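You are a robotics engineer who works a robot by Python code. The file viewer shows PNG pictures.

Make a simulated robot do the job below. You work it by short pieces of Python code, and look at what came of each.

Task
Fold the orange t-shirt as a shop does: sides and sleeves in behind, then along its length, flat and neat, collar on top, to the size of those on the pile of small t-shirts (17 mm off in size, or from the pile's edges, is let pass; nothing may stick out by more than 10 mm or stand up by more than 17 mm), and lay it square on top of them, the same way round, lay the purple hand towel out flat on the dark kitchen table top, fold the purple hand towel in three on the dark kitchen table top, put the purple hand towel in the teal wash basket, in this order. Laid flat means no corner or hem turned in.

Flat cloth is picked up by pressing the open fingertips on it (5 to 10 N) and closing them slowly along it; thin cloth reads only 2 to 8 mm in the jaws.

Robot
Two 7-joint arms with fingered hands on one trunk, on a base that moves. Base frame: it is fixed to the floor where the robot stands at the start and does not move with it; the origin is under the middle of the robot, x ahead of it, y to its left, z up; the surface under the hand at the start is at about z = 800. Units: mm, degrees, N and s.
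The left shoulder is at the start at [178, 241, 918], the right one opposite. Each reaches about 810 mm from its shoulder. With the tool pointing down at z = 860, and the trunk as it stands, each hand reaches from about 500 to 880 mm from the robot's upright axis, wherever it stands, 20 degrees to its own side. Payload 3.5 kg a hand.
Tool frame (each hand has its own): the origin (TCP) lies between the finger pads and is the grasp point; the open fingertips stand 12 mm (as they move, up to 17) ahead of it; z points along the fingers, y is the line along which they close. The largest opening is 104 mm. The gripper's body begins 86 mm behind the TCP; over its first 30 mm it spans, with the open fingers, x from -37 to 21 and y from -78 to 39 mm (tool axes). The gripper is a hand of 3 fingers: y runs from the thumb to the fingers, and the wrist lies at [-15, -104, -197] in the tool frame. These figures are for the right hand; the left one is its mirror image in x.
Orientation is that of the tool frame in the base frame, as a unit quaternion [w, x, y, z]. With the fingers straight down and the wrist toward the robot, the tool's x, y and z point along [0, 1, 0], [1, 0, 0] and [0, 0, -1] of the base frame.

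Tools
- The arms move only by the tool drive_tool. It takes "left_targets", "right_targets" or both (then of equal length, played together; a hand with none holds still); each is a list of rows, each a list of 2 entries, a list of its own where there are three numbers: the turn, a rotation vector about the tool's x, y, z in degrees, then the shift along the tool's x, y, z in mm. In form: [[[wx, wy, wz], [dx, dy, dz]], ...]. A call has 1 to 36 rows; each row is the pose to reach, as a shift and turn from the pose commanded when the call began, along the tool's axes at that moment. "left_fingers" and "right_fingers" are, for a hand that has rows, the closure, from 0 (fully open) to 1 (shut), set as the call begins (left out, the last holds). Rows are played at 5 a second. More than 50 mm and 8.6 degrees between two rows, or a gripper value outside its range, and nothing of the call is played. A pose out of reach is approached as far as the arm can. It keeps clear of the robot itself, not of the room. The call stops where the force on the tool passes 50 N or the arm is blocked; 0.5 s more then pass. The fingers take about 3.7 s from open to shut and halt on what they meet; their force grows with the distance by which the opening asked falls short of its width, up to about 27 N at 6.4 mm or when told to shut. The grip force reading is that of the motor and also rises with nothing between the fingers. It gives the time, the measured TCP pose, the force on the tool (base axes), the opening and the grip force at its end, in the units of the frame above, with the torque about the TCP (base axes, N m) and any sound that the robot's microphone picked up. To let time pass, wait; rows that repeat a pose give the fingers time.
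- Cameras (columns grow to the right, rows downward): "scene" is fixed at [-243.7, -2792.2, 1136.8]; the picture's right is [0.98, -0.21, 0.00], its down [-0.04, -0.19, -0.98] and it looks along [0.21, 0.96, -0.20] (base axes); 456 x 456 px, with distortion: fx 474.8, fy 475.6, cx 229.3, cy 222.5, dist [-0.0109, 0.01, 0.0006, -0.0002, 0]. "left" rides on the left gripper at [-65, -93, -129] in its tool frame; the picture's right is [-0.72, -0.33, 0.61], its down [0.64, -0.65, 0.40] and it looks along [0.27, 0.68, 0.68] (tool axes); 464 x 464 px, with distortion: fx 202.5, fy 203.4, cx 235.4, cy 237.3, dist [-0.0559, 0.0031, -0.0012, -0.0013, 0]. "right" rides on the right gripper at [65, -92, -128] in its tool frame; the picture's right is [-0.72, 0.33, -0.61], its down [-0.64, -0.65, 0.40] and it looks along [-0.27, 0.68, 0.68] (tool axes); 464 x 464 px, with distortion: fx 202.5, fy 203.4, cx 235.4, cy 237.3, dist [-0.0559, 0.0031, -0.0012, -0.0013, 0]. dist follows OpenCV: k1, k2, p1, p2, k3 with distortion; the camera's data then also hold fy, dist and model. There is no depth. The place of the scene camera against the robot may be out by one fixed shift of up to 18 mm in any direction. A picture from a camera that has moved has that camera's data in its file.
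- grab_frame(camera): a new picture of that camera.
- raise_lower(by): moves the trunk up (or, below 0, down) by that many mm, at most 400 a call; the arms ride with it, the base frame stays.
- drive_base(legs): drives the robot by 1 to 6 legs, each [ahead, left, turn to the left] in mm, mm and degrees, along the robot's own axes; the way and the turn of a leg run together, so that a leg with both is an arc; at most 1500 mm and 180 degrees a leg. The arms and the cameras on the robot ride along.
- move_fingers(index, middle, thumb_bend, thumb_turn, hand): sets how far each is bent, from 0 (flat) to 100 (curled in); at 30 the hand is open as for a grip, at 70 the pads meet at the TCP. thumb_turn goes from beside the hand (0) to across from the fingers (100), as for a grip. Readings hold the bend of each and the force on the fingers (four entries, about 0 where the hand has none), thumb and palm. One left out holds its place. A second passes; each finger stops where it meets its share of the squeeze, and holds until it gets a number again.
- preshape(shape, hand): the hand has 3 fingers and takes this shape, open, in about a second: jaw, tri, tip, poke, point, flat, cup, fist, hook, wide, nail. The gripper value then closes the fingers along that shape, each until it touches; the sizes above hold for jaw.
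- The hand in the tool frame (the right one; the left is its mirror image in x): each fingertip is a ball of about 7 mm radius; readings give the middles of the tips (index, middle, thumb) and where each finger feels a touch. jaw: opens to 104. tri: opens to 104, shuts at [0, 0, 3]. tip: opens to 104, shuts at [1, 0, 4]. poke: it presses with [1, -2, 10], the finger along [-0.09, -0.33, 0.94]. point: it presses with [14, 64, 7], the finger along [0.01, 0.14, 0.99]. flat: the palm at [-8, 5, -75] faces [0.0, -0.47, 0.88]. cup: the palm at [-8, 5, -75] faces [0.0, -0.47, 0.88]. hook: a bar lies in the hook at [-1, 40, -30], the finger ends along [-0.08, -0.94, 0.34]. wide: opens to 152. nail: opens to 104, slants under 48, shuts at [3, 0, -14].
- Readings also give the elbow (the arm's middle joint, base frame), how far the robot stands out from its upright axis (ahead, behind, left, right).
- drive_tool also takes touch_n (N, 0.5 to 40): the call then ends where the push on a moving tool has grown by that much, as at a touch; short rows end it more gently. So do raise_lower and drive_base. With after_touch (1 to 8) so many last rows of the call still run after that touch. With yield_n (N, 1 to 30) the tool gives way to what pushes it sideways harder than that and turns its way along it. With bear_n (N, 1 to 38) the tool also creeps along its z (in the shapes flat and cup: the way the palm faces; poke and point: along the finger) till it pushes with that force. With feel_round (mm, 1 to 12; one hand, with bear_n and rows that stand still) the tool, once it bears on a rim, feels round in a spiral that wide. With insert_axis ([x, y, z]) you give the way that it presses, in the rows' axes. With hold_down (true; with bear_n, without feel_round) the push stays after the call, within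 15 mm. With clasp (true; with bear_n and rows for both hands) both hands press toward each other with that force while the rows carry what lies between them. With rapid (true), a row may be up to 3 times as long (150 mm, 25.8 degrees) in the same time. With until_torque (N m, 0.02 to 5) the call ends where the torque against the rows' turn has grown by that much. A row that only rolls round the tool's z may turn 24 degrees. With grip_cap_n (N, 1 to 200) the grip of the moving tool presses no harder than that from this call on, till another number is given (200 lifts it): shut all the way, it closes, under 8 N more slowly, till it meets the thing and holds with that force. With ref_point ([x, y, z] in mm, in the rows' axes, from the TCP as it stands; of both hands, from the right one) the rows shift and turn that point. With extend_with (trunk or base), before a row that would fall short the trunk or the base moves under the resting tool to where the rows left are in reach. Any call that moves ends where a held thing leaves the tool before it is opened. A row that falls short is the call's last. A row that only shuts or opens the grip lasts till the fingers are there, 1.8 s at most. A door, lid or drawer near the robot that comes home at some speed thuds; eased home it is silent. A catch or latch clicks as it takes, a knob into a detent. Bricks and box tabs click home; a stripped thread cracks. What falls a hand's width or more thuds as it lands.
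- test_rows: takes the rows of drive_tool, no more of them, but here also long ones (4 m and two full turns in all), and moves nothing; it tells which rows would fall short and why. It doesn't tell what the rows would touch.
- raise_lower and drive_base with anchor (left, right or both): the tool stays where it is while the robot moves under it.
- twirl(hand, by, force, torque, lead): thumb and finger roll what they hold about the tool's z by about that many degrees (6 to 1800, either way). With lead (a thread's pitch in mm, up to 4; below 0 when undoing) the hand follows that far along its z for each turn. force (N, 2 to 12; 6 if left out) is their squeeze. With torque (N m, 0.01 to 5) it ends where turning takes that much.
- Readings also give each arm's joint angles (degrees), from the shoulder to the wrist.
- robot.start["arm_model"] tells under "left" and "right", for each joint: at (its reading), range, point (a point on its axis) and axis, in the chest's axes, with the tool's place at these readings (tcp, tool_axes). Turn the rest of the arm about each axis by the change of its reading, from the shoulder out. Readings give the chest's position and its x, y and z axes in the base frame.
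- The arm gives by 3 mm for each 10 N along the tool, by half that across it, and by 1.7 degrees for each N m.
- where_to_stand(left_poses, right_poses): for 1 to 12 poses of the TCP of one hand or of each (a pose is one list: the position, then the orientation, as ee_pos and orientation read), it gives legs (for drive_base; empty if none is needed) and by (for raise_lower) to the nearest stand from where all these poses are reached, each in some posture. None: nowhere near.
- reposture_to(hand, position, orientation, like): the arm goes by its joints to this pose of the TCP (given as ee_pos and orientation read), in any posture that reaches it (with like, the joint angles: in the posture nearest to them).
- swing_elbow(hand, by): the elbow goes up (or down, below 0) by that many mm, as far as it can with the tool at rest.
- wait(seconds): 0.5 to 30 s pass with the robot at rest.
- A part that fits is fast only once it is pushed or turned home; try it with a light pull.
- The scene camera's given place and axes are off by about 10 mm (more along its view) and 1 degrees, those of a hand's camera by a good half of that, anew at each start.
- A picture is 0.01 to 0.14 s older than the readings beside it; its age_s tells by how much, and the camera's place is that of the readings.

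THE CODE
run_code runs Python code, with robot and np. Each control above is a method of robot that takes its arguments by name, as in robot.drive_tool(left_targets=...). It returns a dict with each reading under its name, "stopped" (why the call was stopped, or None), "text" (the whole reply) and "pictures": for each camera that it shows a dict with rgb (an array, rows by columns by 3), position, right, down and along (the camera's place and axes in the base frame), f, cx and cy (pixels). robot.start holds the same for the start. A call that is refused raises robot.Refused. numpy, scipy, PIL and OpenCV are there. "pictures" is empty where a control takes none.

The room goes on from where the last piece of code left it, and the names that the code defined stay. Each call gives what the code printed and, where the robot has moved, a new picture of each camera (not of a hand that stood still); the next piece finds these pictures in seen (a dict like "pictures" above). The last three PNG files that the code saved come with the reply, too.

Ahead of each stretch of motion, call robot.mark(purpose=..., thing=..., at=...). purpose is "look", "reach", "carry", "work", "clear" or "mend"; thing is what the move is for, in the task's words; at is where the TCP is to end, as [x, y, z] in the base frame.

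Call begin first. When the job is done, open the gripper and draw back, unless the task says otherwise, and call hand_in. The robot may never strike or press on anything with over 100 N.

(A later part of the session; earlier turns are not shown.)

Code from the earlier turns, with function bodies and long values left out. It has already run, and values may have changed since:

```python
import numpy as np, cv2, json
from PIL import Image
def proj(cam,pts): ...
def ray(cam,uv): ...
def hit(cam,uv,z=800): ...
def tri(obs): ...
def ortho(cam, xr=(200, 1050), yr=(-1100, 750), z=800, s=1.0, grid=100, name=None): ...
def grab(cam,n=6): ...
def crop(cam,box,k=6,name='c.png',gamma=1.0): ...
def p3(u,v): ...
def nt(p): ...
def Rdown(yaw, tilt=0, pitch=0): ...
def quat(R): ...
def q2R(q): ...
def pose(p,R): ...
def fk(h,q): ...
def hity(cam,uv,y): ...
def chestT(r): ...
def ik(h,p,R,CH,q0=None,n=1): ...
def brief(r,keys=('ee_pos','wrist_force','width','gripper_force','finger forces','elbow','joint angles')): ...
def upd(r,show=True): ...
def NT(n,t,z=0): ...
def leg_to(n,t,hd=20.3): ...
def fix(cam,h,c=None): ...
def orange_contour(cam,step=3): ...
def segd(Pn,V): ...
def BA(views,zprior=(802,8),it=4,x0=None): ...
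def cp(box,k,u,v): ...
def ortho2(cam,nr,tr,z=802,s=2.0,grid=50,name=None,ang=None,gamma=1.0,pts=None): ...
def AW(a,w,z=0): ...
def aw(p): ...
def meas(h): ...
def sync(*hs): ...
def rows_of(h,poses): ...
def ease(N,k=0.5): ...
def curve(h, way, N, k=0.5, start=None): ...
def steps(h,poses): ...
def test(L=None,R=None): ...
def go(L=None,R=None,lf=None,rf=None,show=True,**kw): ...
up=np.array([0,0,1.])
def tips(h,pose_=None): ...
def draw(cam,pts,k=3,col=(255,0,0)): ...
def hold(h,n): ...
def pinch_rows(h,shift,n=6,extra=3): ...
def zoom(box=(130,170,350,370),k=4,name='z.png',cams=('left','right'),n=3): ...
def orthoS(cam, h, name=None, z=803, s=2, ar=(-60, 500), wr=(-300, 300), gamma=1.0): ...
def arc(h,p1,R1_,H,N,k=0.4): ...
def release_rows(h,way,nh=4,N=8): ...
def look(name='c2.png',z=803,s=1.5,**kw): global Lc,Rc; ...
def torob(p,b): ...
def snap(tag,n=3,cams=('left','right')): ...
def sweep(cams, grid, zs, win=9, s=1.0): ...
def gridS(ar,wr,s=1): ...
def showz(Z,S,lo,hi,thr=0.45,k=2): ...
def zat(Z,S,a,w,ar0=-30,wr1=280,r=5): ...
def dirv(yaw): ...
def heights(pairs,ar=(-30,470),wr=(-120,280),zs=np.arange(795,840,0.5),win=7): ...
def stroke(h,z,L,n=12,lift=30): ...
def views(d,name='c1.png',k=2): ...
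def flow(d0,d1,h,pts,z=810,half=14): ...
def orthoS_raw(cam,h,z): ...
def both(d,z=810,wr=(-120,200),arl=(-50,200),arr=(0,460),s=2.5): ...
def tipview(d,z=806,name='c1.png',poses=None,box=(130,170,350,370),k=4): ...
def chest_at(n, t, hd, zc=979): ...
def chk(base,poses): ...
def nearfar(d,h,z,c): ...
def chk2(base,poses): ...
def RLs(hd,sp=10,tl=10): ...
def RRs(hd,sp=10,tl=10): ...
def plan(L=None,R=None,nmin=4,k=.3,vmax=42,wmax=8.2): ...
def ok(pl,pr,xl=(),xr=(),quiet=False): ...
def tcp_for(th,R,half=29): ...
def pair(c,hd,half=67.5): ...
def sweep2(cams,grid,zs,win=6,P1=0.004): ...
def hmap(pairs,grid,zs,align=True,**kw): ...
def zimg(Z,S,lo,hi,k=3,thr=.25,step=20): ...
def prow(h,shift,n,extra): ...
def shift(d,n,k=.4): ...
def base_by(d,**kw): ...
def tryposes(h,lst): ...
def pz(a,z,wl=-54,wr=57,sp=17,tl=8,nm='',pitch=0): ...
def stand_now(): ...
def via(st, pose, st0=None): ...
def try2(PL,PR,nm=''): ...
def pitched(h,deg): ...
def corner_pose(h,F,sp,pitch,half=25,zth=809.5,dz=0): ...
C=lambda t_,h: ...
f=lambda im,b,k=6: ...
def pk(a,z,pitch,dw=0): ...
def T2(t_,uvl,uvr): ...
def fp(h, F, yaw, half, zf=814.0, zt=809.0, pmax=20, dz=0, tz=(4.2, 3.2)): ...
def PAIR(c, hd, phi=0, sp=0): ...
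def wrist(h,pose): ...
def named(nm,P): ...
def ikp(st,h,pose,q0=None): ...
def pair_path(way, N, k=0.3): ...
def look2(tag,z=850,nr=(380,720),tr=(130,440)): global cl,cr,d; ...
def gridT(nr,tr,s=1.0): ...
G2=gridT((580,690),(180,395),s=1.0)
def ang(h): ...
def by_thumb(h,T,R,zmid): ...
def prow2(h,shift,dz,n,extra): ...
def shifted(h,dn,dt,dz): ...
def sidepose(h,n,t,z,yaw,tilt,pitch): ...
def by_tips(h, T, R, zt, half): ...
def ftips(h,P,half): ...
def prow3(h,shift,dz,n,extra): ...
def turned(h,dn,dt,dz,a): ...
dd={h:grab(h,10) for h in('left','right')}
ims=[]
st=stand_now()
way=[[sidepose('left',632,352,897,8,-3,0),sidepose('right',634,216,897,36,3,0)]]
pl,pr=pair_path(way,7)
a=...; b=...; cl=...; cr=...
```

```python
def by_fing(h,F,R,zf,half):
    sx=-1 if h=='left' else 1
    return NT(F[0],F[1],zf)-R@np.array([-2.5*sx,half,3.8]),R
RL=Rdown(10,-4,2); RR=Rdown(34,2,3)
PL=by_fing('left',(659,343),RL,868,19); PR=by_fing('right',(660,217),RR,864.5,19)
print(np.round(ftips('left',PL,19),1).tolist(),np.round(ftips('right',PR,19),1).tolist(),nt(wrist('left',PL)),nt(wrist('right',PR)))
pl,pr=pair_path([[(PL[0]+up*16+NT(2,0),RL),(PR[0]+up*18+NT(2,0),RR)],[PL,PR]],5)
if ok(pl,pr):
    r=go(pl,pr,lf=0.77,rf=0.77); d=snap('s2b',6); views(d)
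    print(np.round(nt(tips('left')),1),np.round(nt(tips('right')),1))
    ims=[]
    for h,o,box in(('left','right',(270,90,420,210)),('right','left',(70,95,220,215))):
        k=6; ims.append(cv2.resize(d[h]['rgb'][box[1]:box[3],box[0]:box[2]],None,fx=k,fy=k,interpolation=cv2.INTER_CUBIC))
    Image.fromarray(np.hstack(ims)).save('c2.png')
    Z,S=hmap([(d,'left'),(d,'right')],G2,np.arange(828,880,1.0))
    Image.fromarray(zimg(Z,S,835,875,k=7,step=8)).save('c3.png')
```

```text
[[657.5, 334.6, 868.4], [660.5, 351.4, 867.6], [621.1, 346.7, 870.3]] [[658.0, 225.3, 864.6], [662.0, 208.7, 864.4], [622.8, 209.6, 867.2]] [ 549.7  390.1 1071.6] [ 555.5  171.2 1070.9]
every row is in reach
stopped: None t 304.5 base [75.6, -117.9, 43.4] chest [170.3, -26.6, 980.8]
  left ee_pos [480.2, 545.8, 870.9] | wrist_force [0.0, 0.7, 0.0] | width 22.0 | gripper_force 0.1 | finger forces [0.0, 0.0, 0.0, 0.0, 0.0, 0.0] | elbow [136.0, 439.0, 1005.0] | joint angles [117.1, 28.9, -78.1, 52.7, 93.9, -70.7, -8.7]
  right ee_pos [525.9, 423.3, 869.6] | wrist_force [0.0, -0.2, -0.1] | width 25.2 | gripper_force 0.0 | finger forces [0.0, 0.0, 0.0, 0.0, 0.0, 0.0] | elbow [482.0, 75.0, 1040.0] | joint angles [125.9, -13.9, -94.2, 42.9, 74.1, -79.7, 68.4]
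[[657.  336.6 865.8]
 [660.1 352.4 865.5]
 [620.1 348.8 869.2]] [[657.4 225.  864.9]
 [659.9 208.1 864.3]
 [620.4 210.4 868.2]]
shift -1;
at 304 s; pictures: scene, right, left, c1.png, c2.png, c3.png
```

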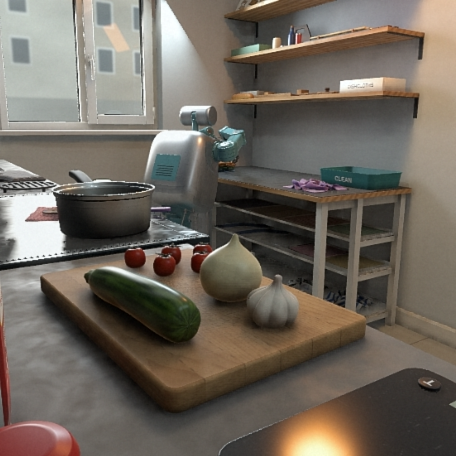

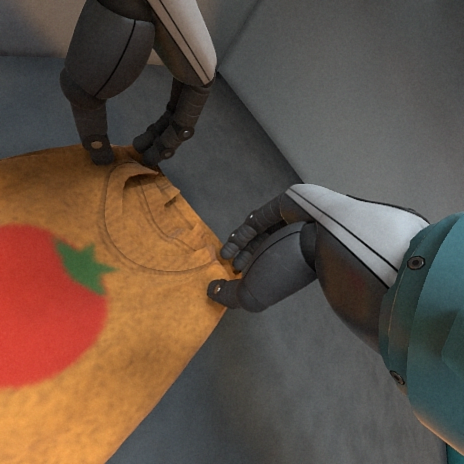

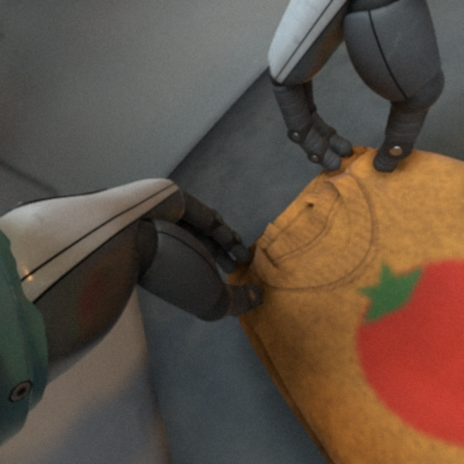

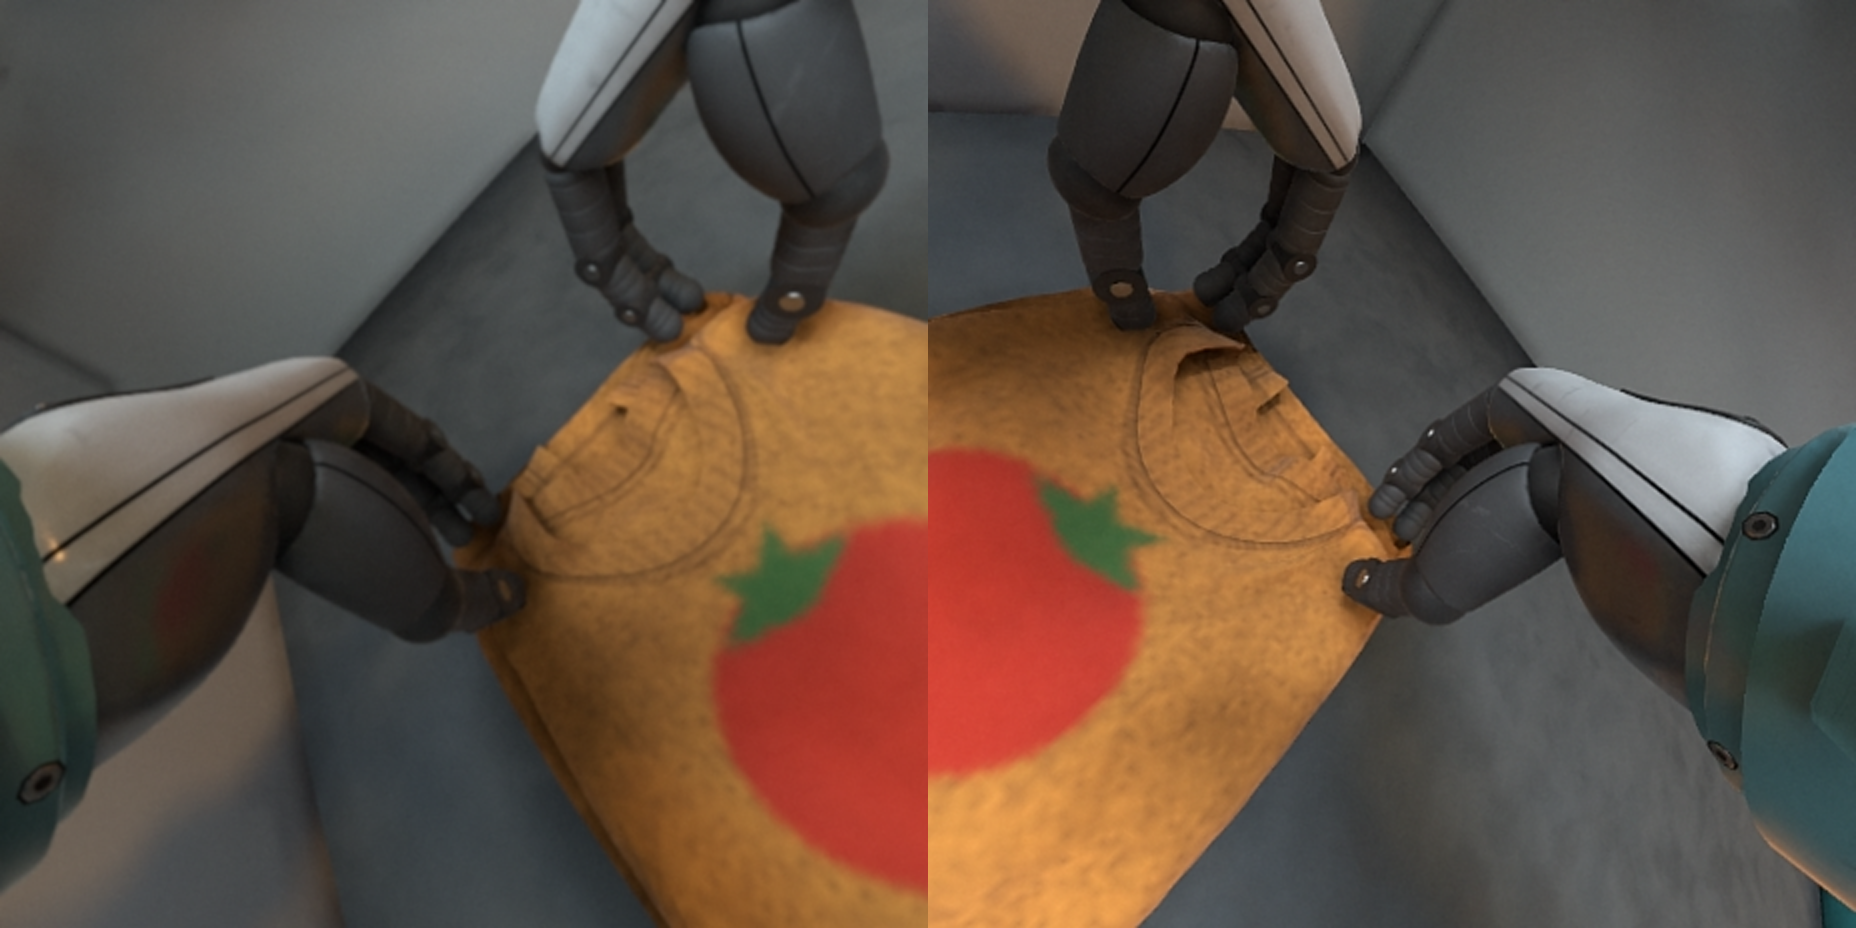

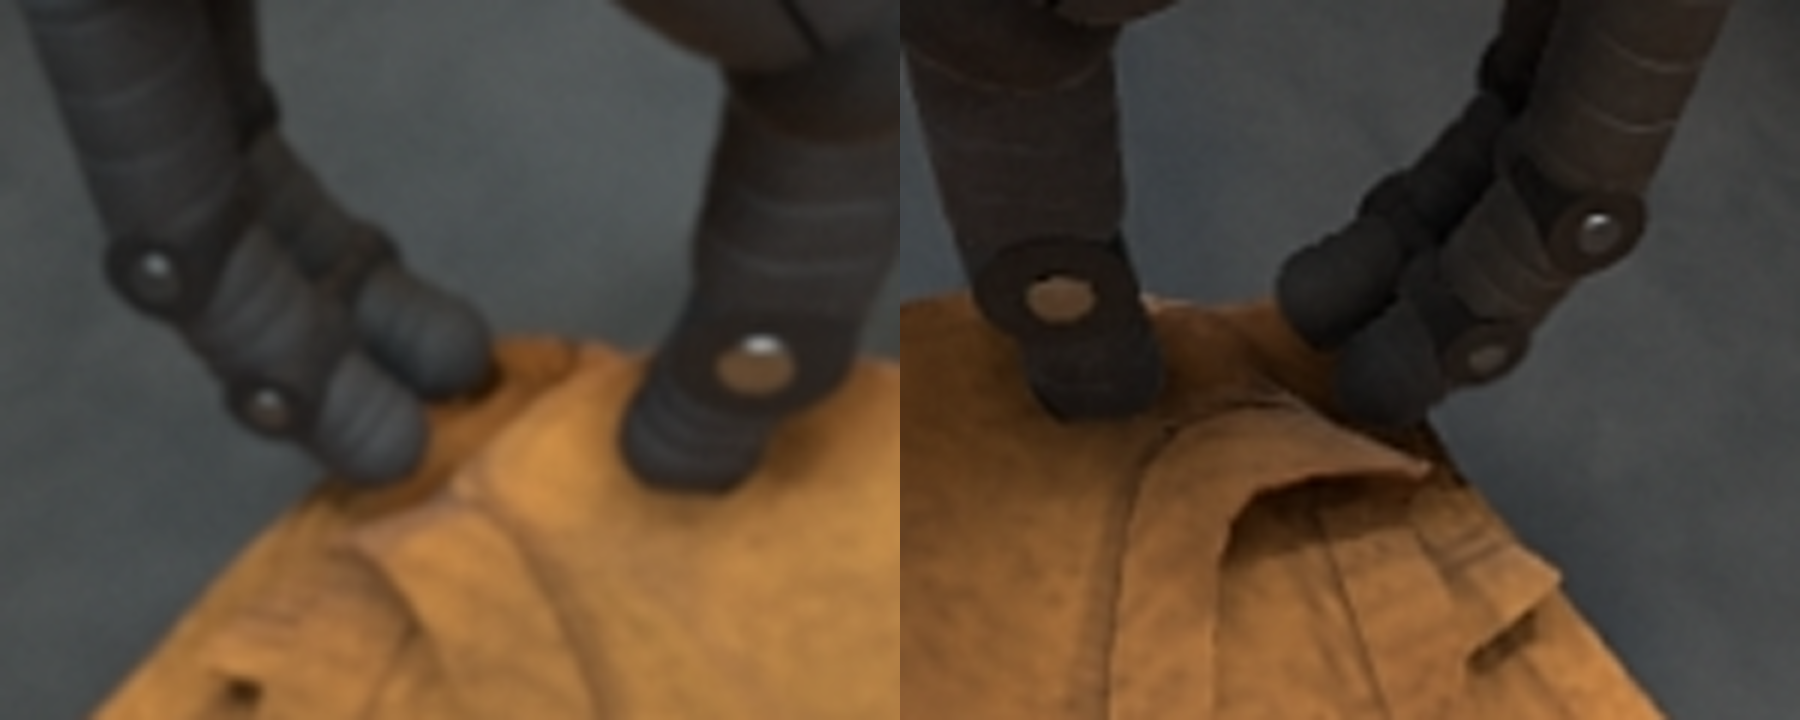

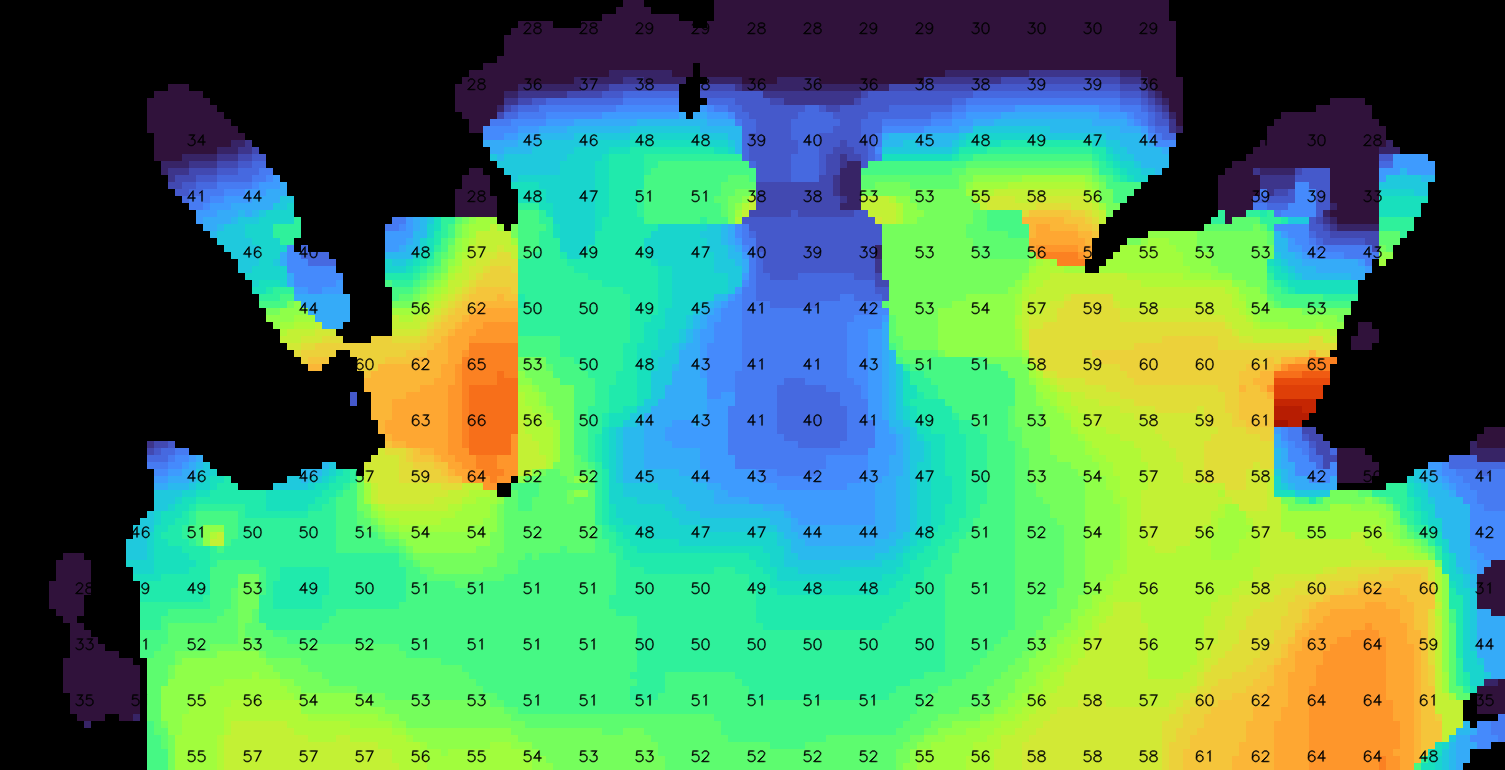

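```python
sync()
pl=prow3('left',-9,1,4,3); pr=prow3('right',-10,0,4,3)
r=go(pl,pr,lf=1,rf=1); d=snap('s2c',4); views(d,'c1.png')
print(np.round(nt(tips('left')),1),np.round(nt(tips('right')),1))
cl=fix(d['left'],'left');cr=fix(d['right'],'right')
a=ortho2(cl,(580,700),(180,400),z=854,s=4,grid=20); b=ortho2(cr,(580,700),(180,400),z=854,s=4,grid=20)
Image.fromarray(np.hstack([a,b])).save('c2.png')
```

```text
stopped: None t 306.4 base [75.6, -117.9, 43.4] chest [170.3, -26.7, 980.8]
  left ee_pos [471.3, 544.5, 872.5] | wrist_force [0.5, 0.3, -0.1] | width 0.0 | gripper_force 26.9 | finger forces [0.1, 0.0, 0.0, 0.0, 0.0, 0.1] | elbow [125.0, 443.0, 1004.0] | joint angles [117.0, 31.1, -77.9, 56.1, 93.7, -70.9, -7.4]
  right ee_pos [518.0, 418.2, 869.9] | wrist_force [0.6, 0.6, 0.0] | width 0.0 | gripper_force 26.4 | finger forces [0.0, 0.0, 0.1, 0.0, 0.1, 0.1] | elbow [488.0, 71.0, 1043.0] | joint angles [126.2, -12.5, -94.0, 47.1, 73.8, -80.7, 71.1]
[[628.5 341.8 869.7]
 [633.4 357.2 867.4]
 [630.5 348.8 869.8]] [[632.  216.8 865.5]
 [633.1 203.  865.6]
 [621.1 208.9 866.4]]
at 307 s; pictures: scene, right, left, c1.png, c2.png
```

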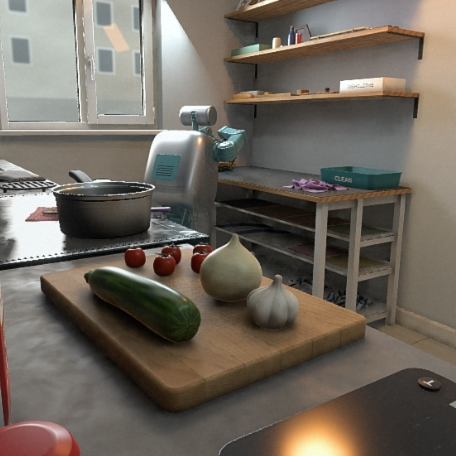

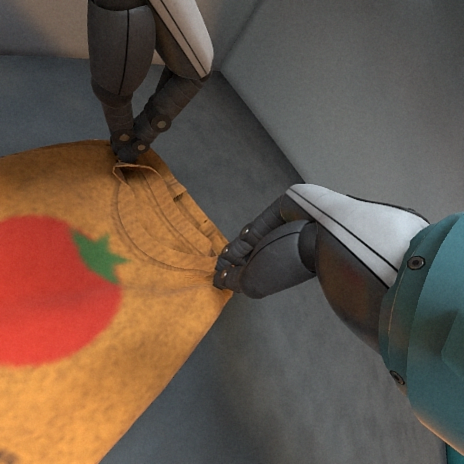

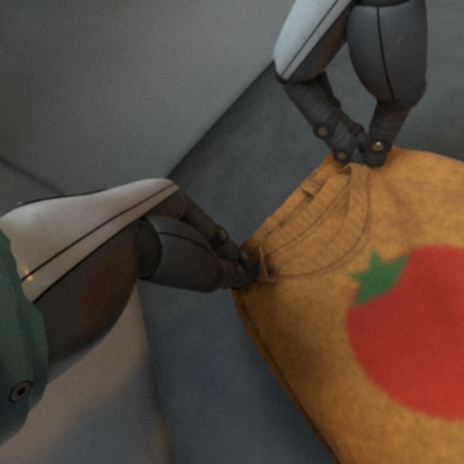

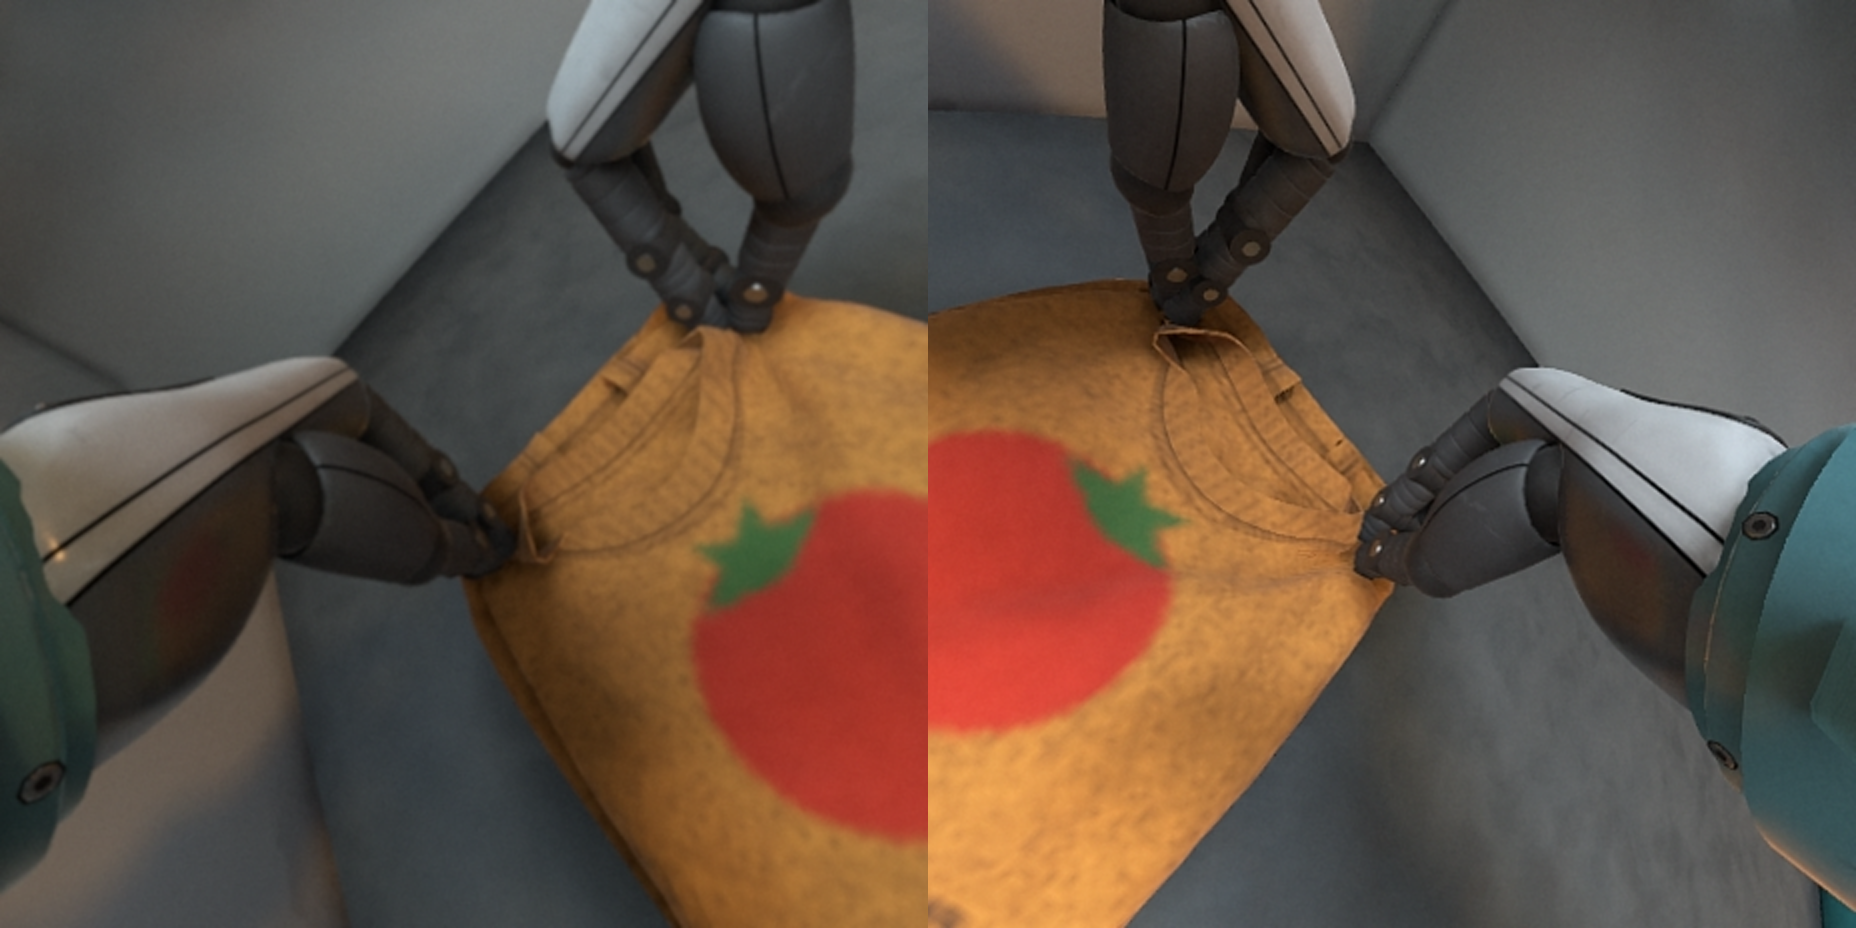

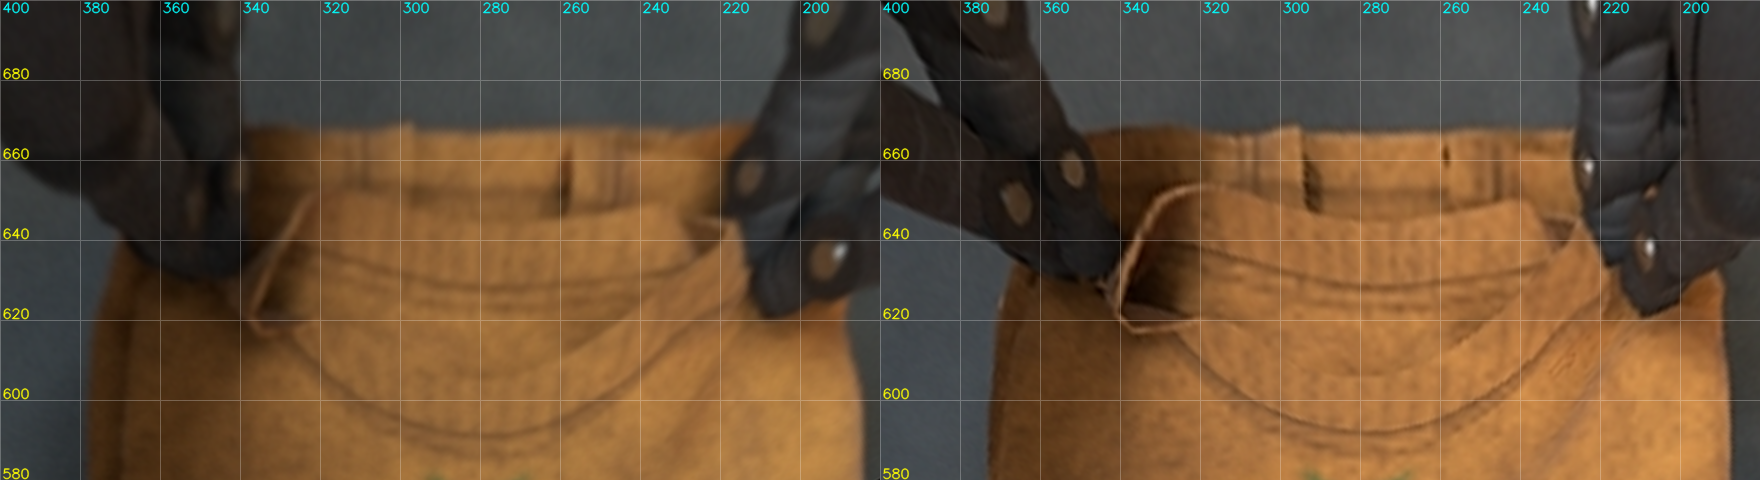

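```python
sync()
pl,pr=pair_path([[shifted('left',6,-3,24),shifted('right',6,3,26)]],4)
r=go(pl,pr); d=snap('s2d',4); views(d,'c1.png')
cl=fix(d['left'],'left');cr=fix(d['right'],'right')
a=ortho2(cl,(540,700),(180,400),z=854,s=4,grid=20); b=ortho2(cr,(540,700),(180,400),z=854,s=4,grid=20)
Image.fromarray(np.hstack([a,b])).save('c2.png')
Z,S=hmap([(d,'left'),(d,'right')],G2,np.arange(828,905,1.0))
Image.fromarray(zimg(Z,S,835,895,k=7,step=8)).save('c3.png')
```

```text
stopped: None t 308.1 base [75.6, -117.9, 43.4] chest [170.3, -26.5, 980.8]
  left ee_pos [478.5, 543.1, 895.9] | wrist_force [0.0, 0.0, -0.4] | width 0.0 | gripper_force 18.9 | finger forces [0.0, 0.0, 0.0, 0.1, 0.1, 0.0] | elbow [138.0, 436.0, 1016.0] | joint angles [119.4, 28.1, -76.9, 51.4, 94.0, -73.6, -8.6]
  right ee_pos [522.4, 423.2, 895.4] | wrist_force [-0.1, 0.1, -0.3] | width 0.0 | gripper_force 27.1 | finger forces [0.0, 0.0, 0.1, 0.1, 0.0, 0.0] | elbow [473.0, 77.0, 1051.0] | joint angles [128.0, -15.4, -92.0, 39.5, 74.8, -81.8, 65.7]
shift -1;
at 308 s; pictures: scene, right, left, c1.png, c2.png, c3.png
```

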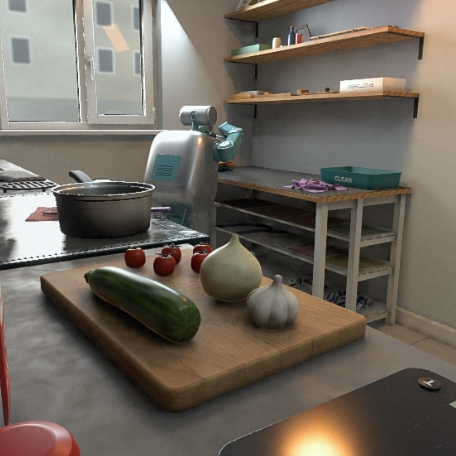

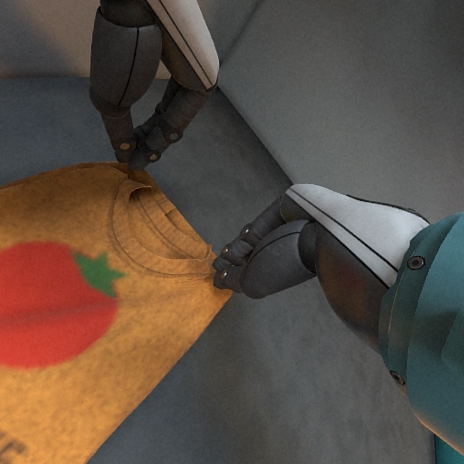

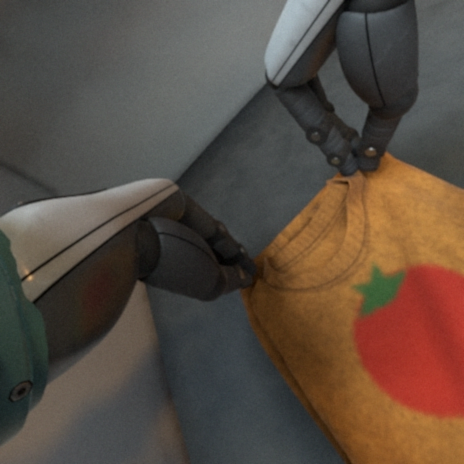

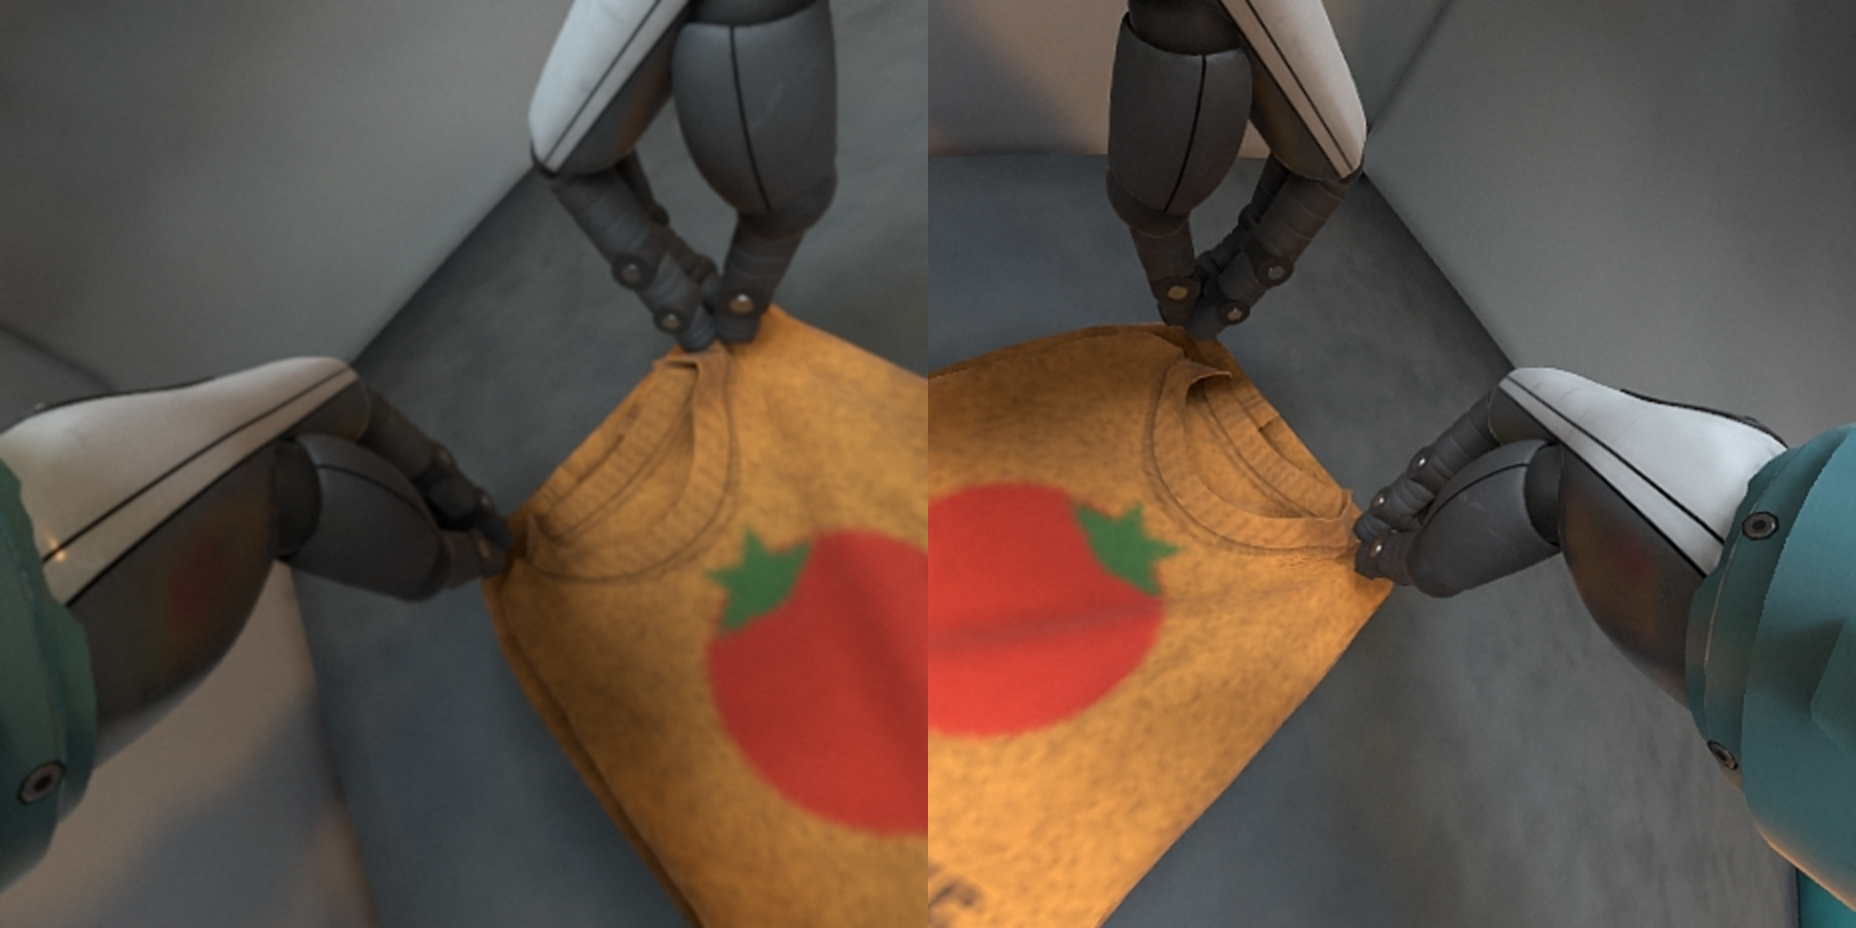

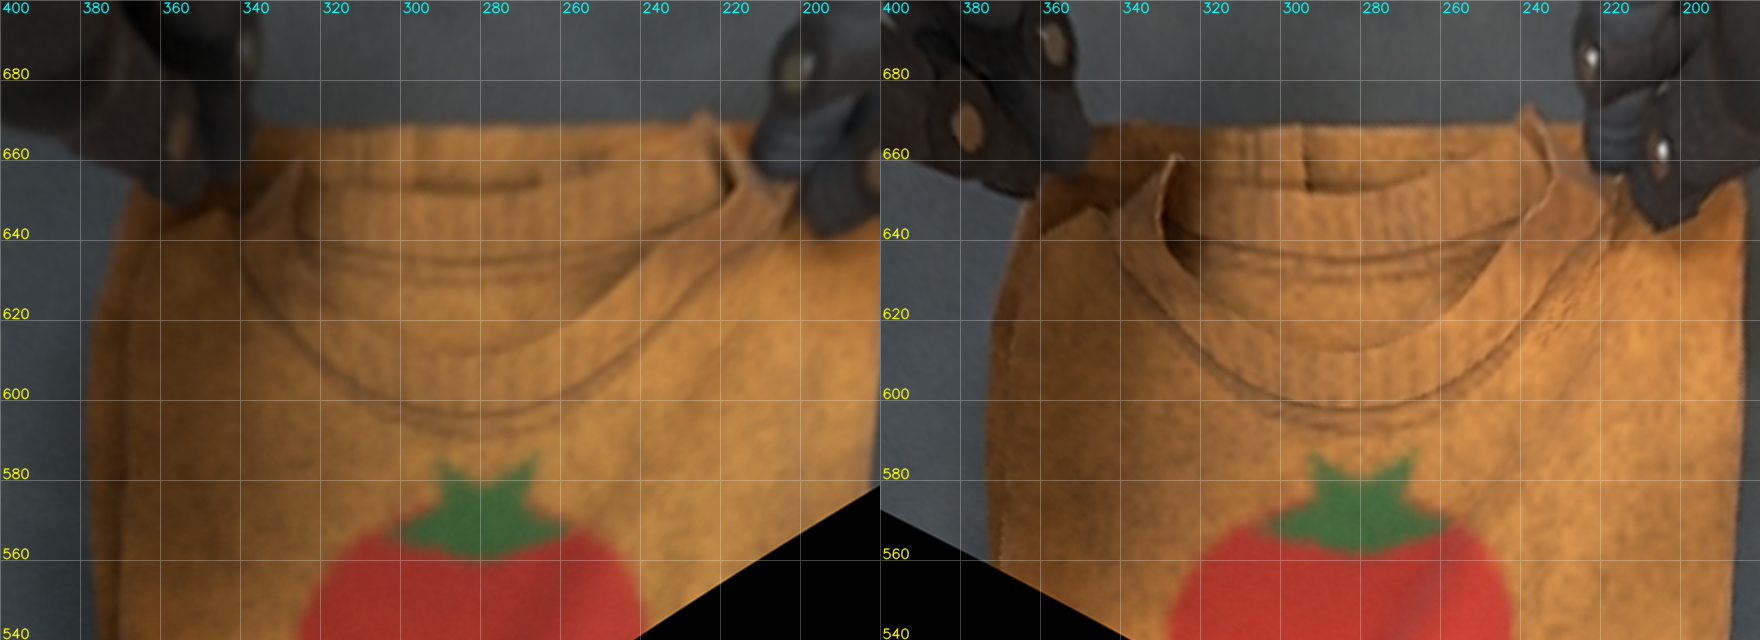

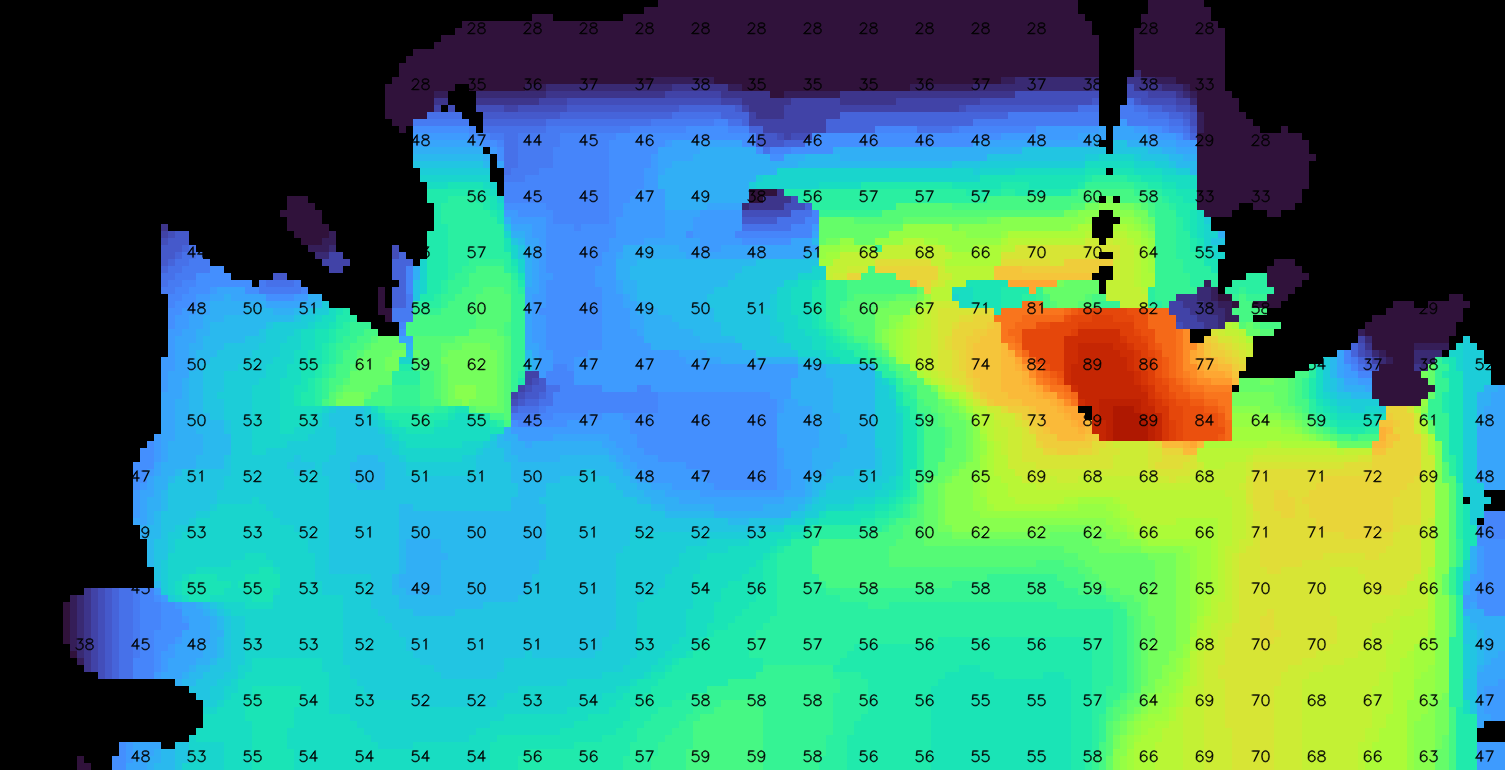

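```python
sync('left')
RL=Rdown(-4,-4,0)
PL=by_fing('left',(641,329),RL,860.5,19)
print(np.round(ftips('left',PL,19),1).tolist(),nt(wrist('left',PL)),[np.round(x) for x in ikp(st,'left',PL)])
robot.mark(purpose='mend',thing='orange t-shirt collar',at=PL[0].tolist())
pl,_=plan([(PL[0]+up*24,RL),PL],None,nmin=7)
if ok(pl,None):
    r=go(pl,None,lf=0.77); d=snap('s2e',4); views(d,'c1.png')
    print(np.round(nt(tips('left')),1))
    box=(70,105,220,225);k=6
    Image.fromarray(np.hstack([cv2.resize(d['left']['rgb'][210:330,180:330],None,fx=k,fy=k,interpolation=cv2.INTER_CUBIC),cv2.resize(d['right']['rgb'][box[1]:box[3],box[0]:box[2]],None,fx=k,fy=k,interpolation=cv2.INTER_CUBIC)])).save('c2.png')
```

```text
[[637.5, 321.3, 860.9], [644.5, 336.7, 860.1], [605.0, 341.7, 861.4]] [ 539.8  403.7 1059.9] [np.float64(0.0), array([114.,  32., -73.,  57.,  99., -73., -23.]), array([270., 377., 989.])]
every row is in reach
stopped: None t 310.3 base [75.6, -117.9, 43.4] chest [170.3, -26.6, 980.8]
  left ee_pos [468.1, 530.2, 864.6] | wrist_force [-0.1, 0.9, 0.5] | width 22.4 | gripper_force 0.1 | finger forces [0.0, 0.1, 0.0, 0.0, 0.0, 0.0] | elbow [123.0, 445.0, 988.0] | joint angles [113.2, 31.5, -72.1, 55.2, 98.8, -73.2, -23.3]
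  right ee_pos [522.6, 423.2, 895.3] | wrist_force [0.1, -0.1, -0.3] | width 0.0 | gripper_force 27.4 | finger forces [0.0, 0.1, 0.0, 0.0, 0.0, 0.0] | elbow [473.0, 77.0, 1051.0] | joint angles [128.0, -15.4, -92.0, 39.5, 74.8, -81.7, 65.8]
[[638.8 322.1 860.9]
 [644.9 337.1 860.1]
 [605.4 342.8 861.9]]
at 310 s; pictures: scene, left, c1.png, c2.png
```

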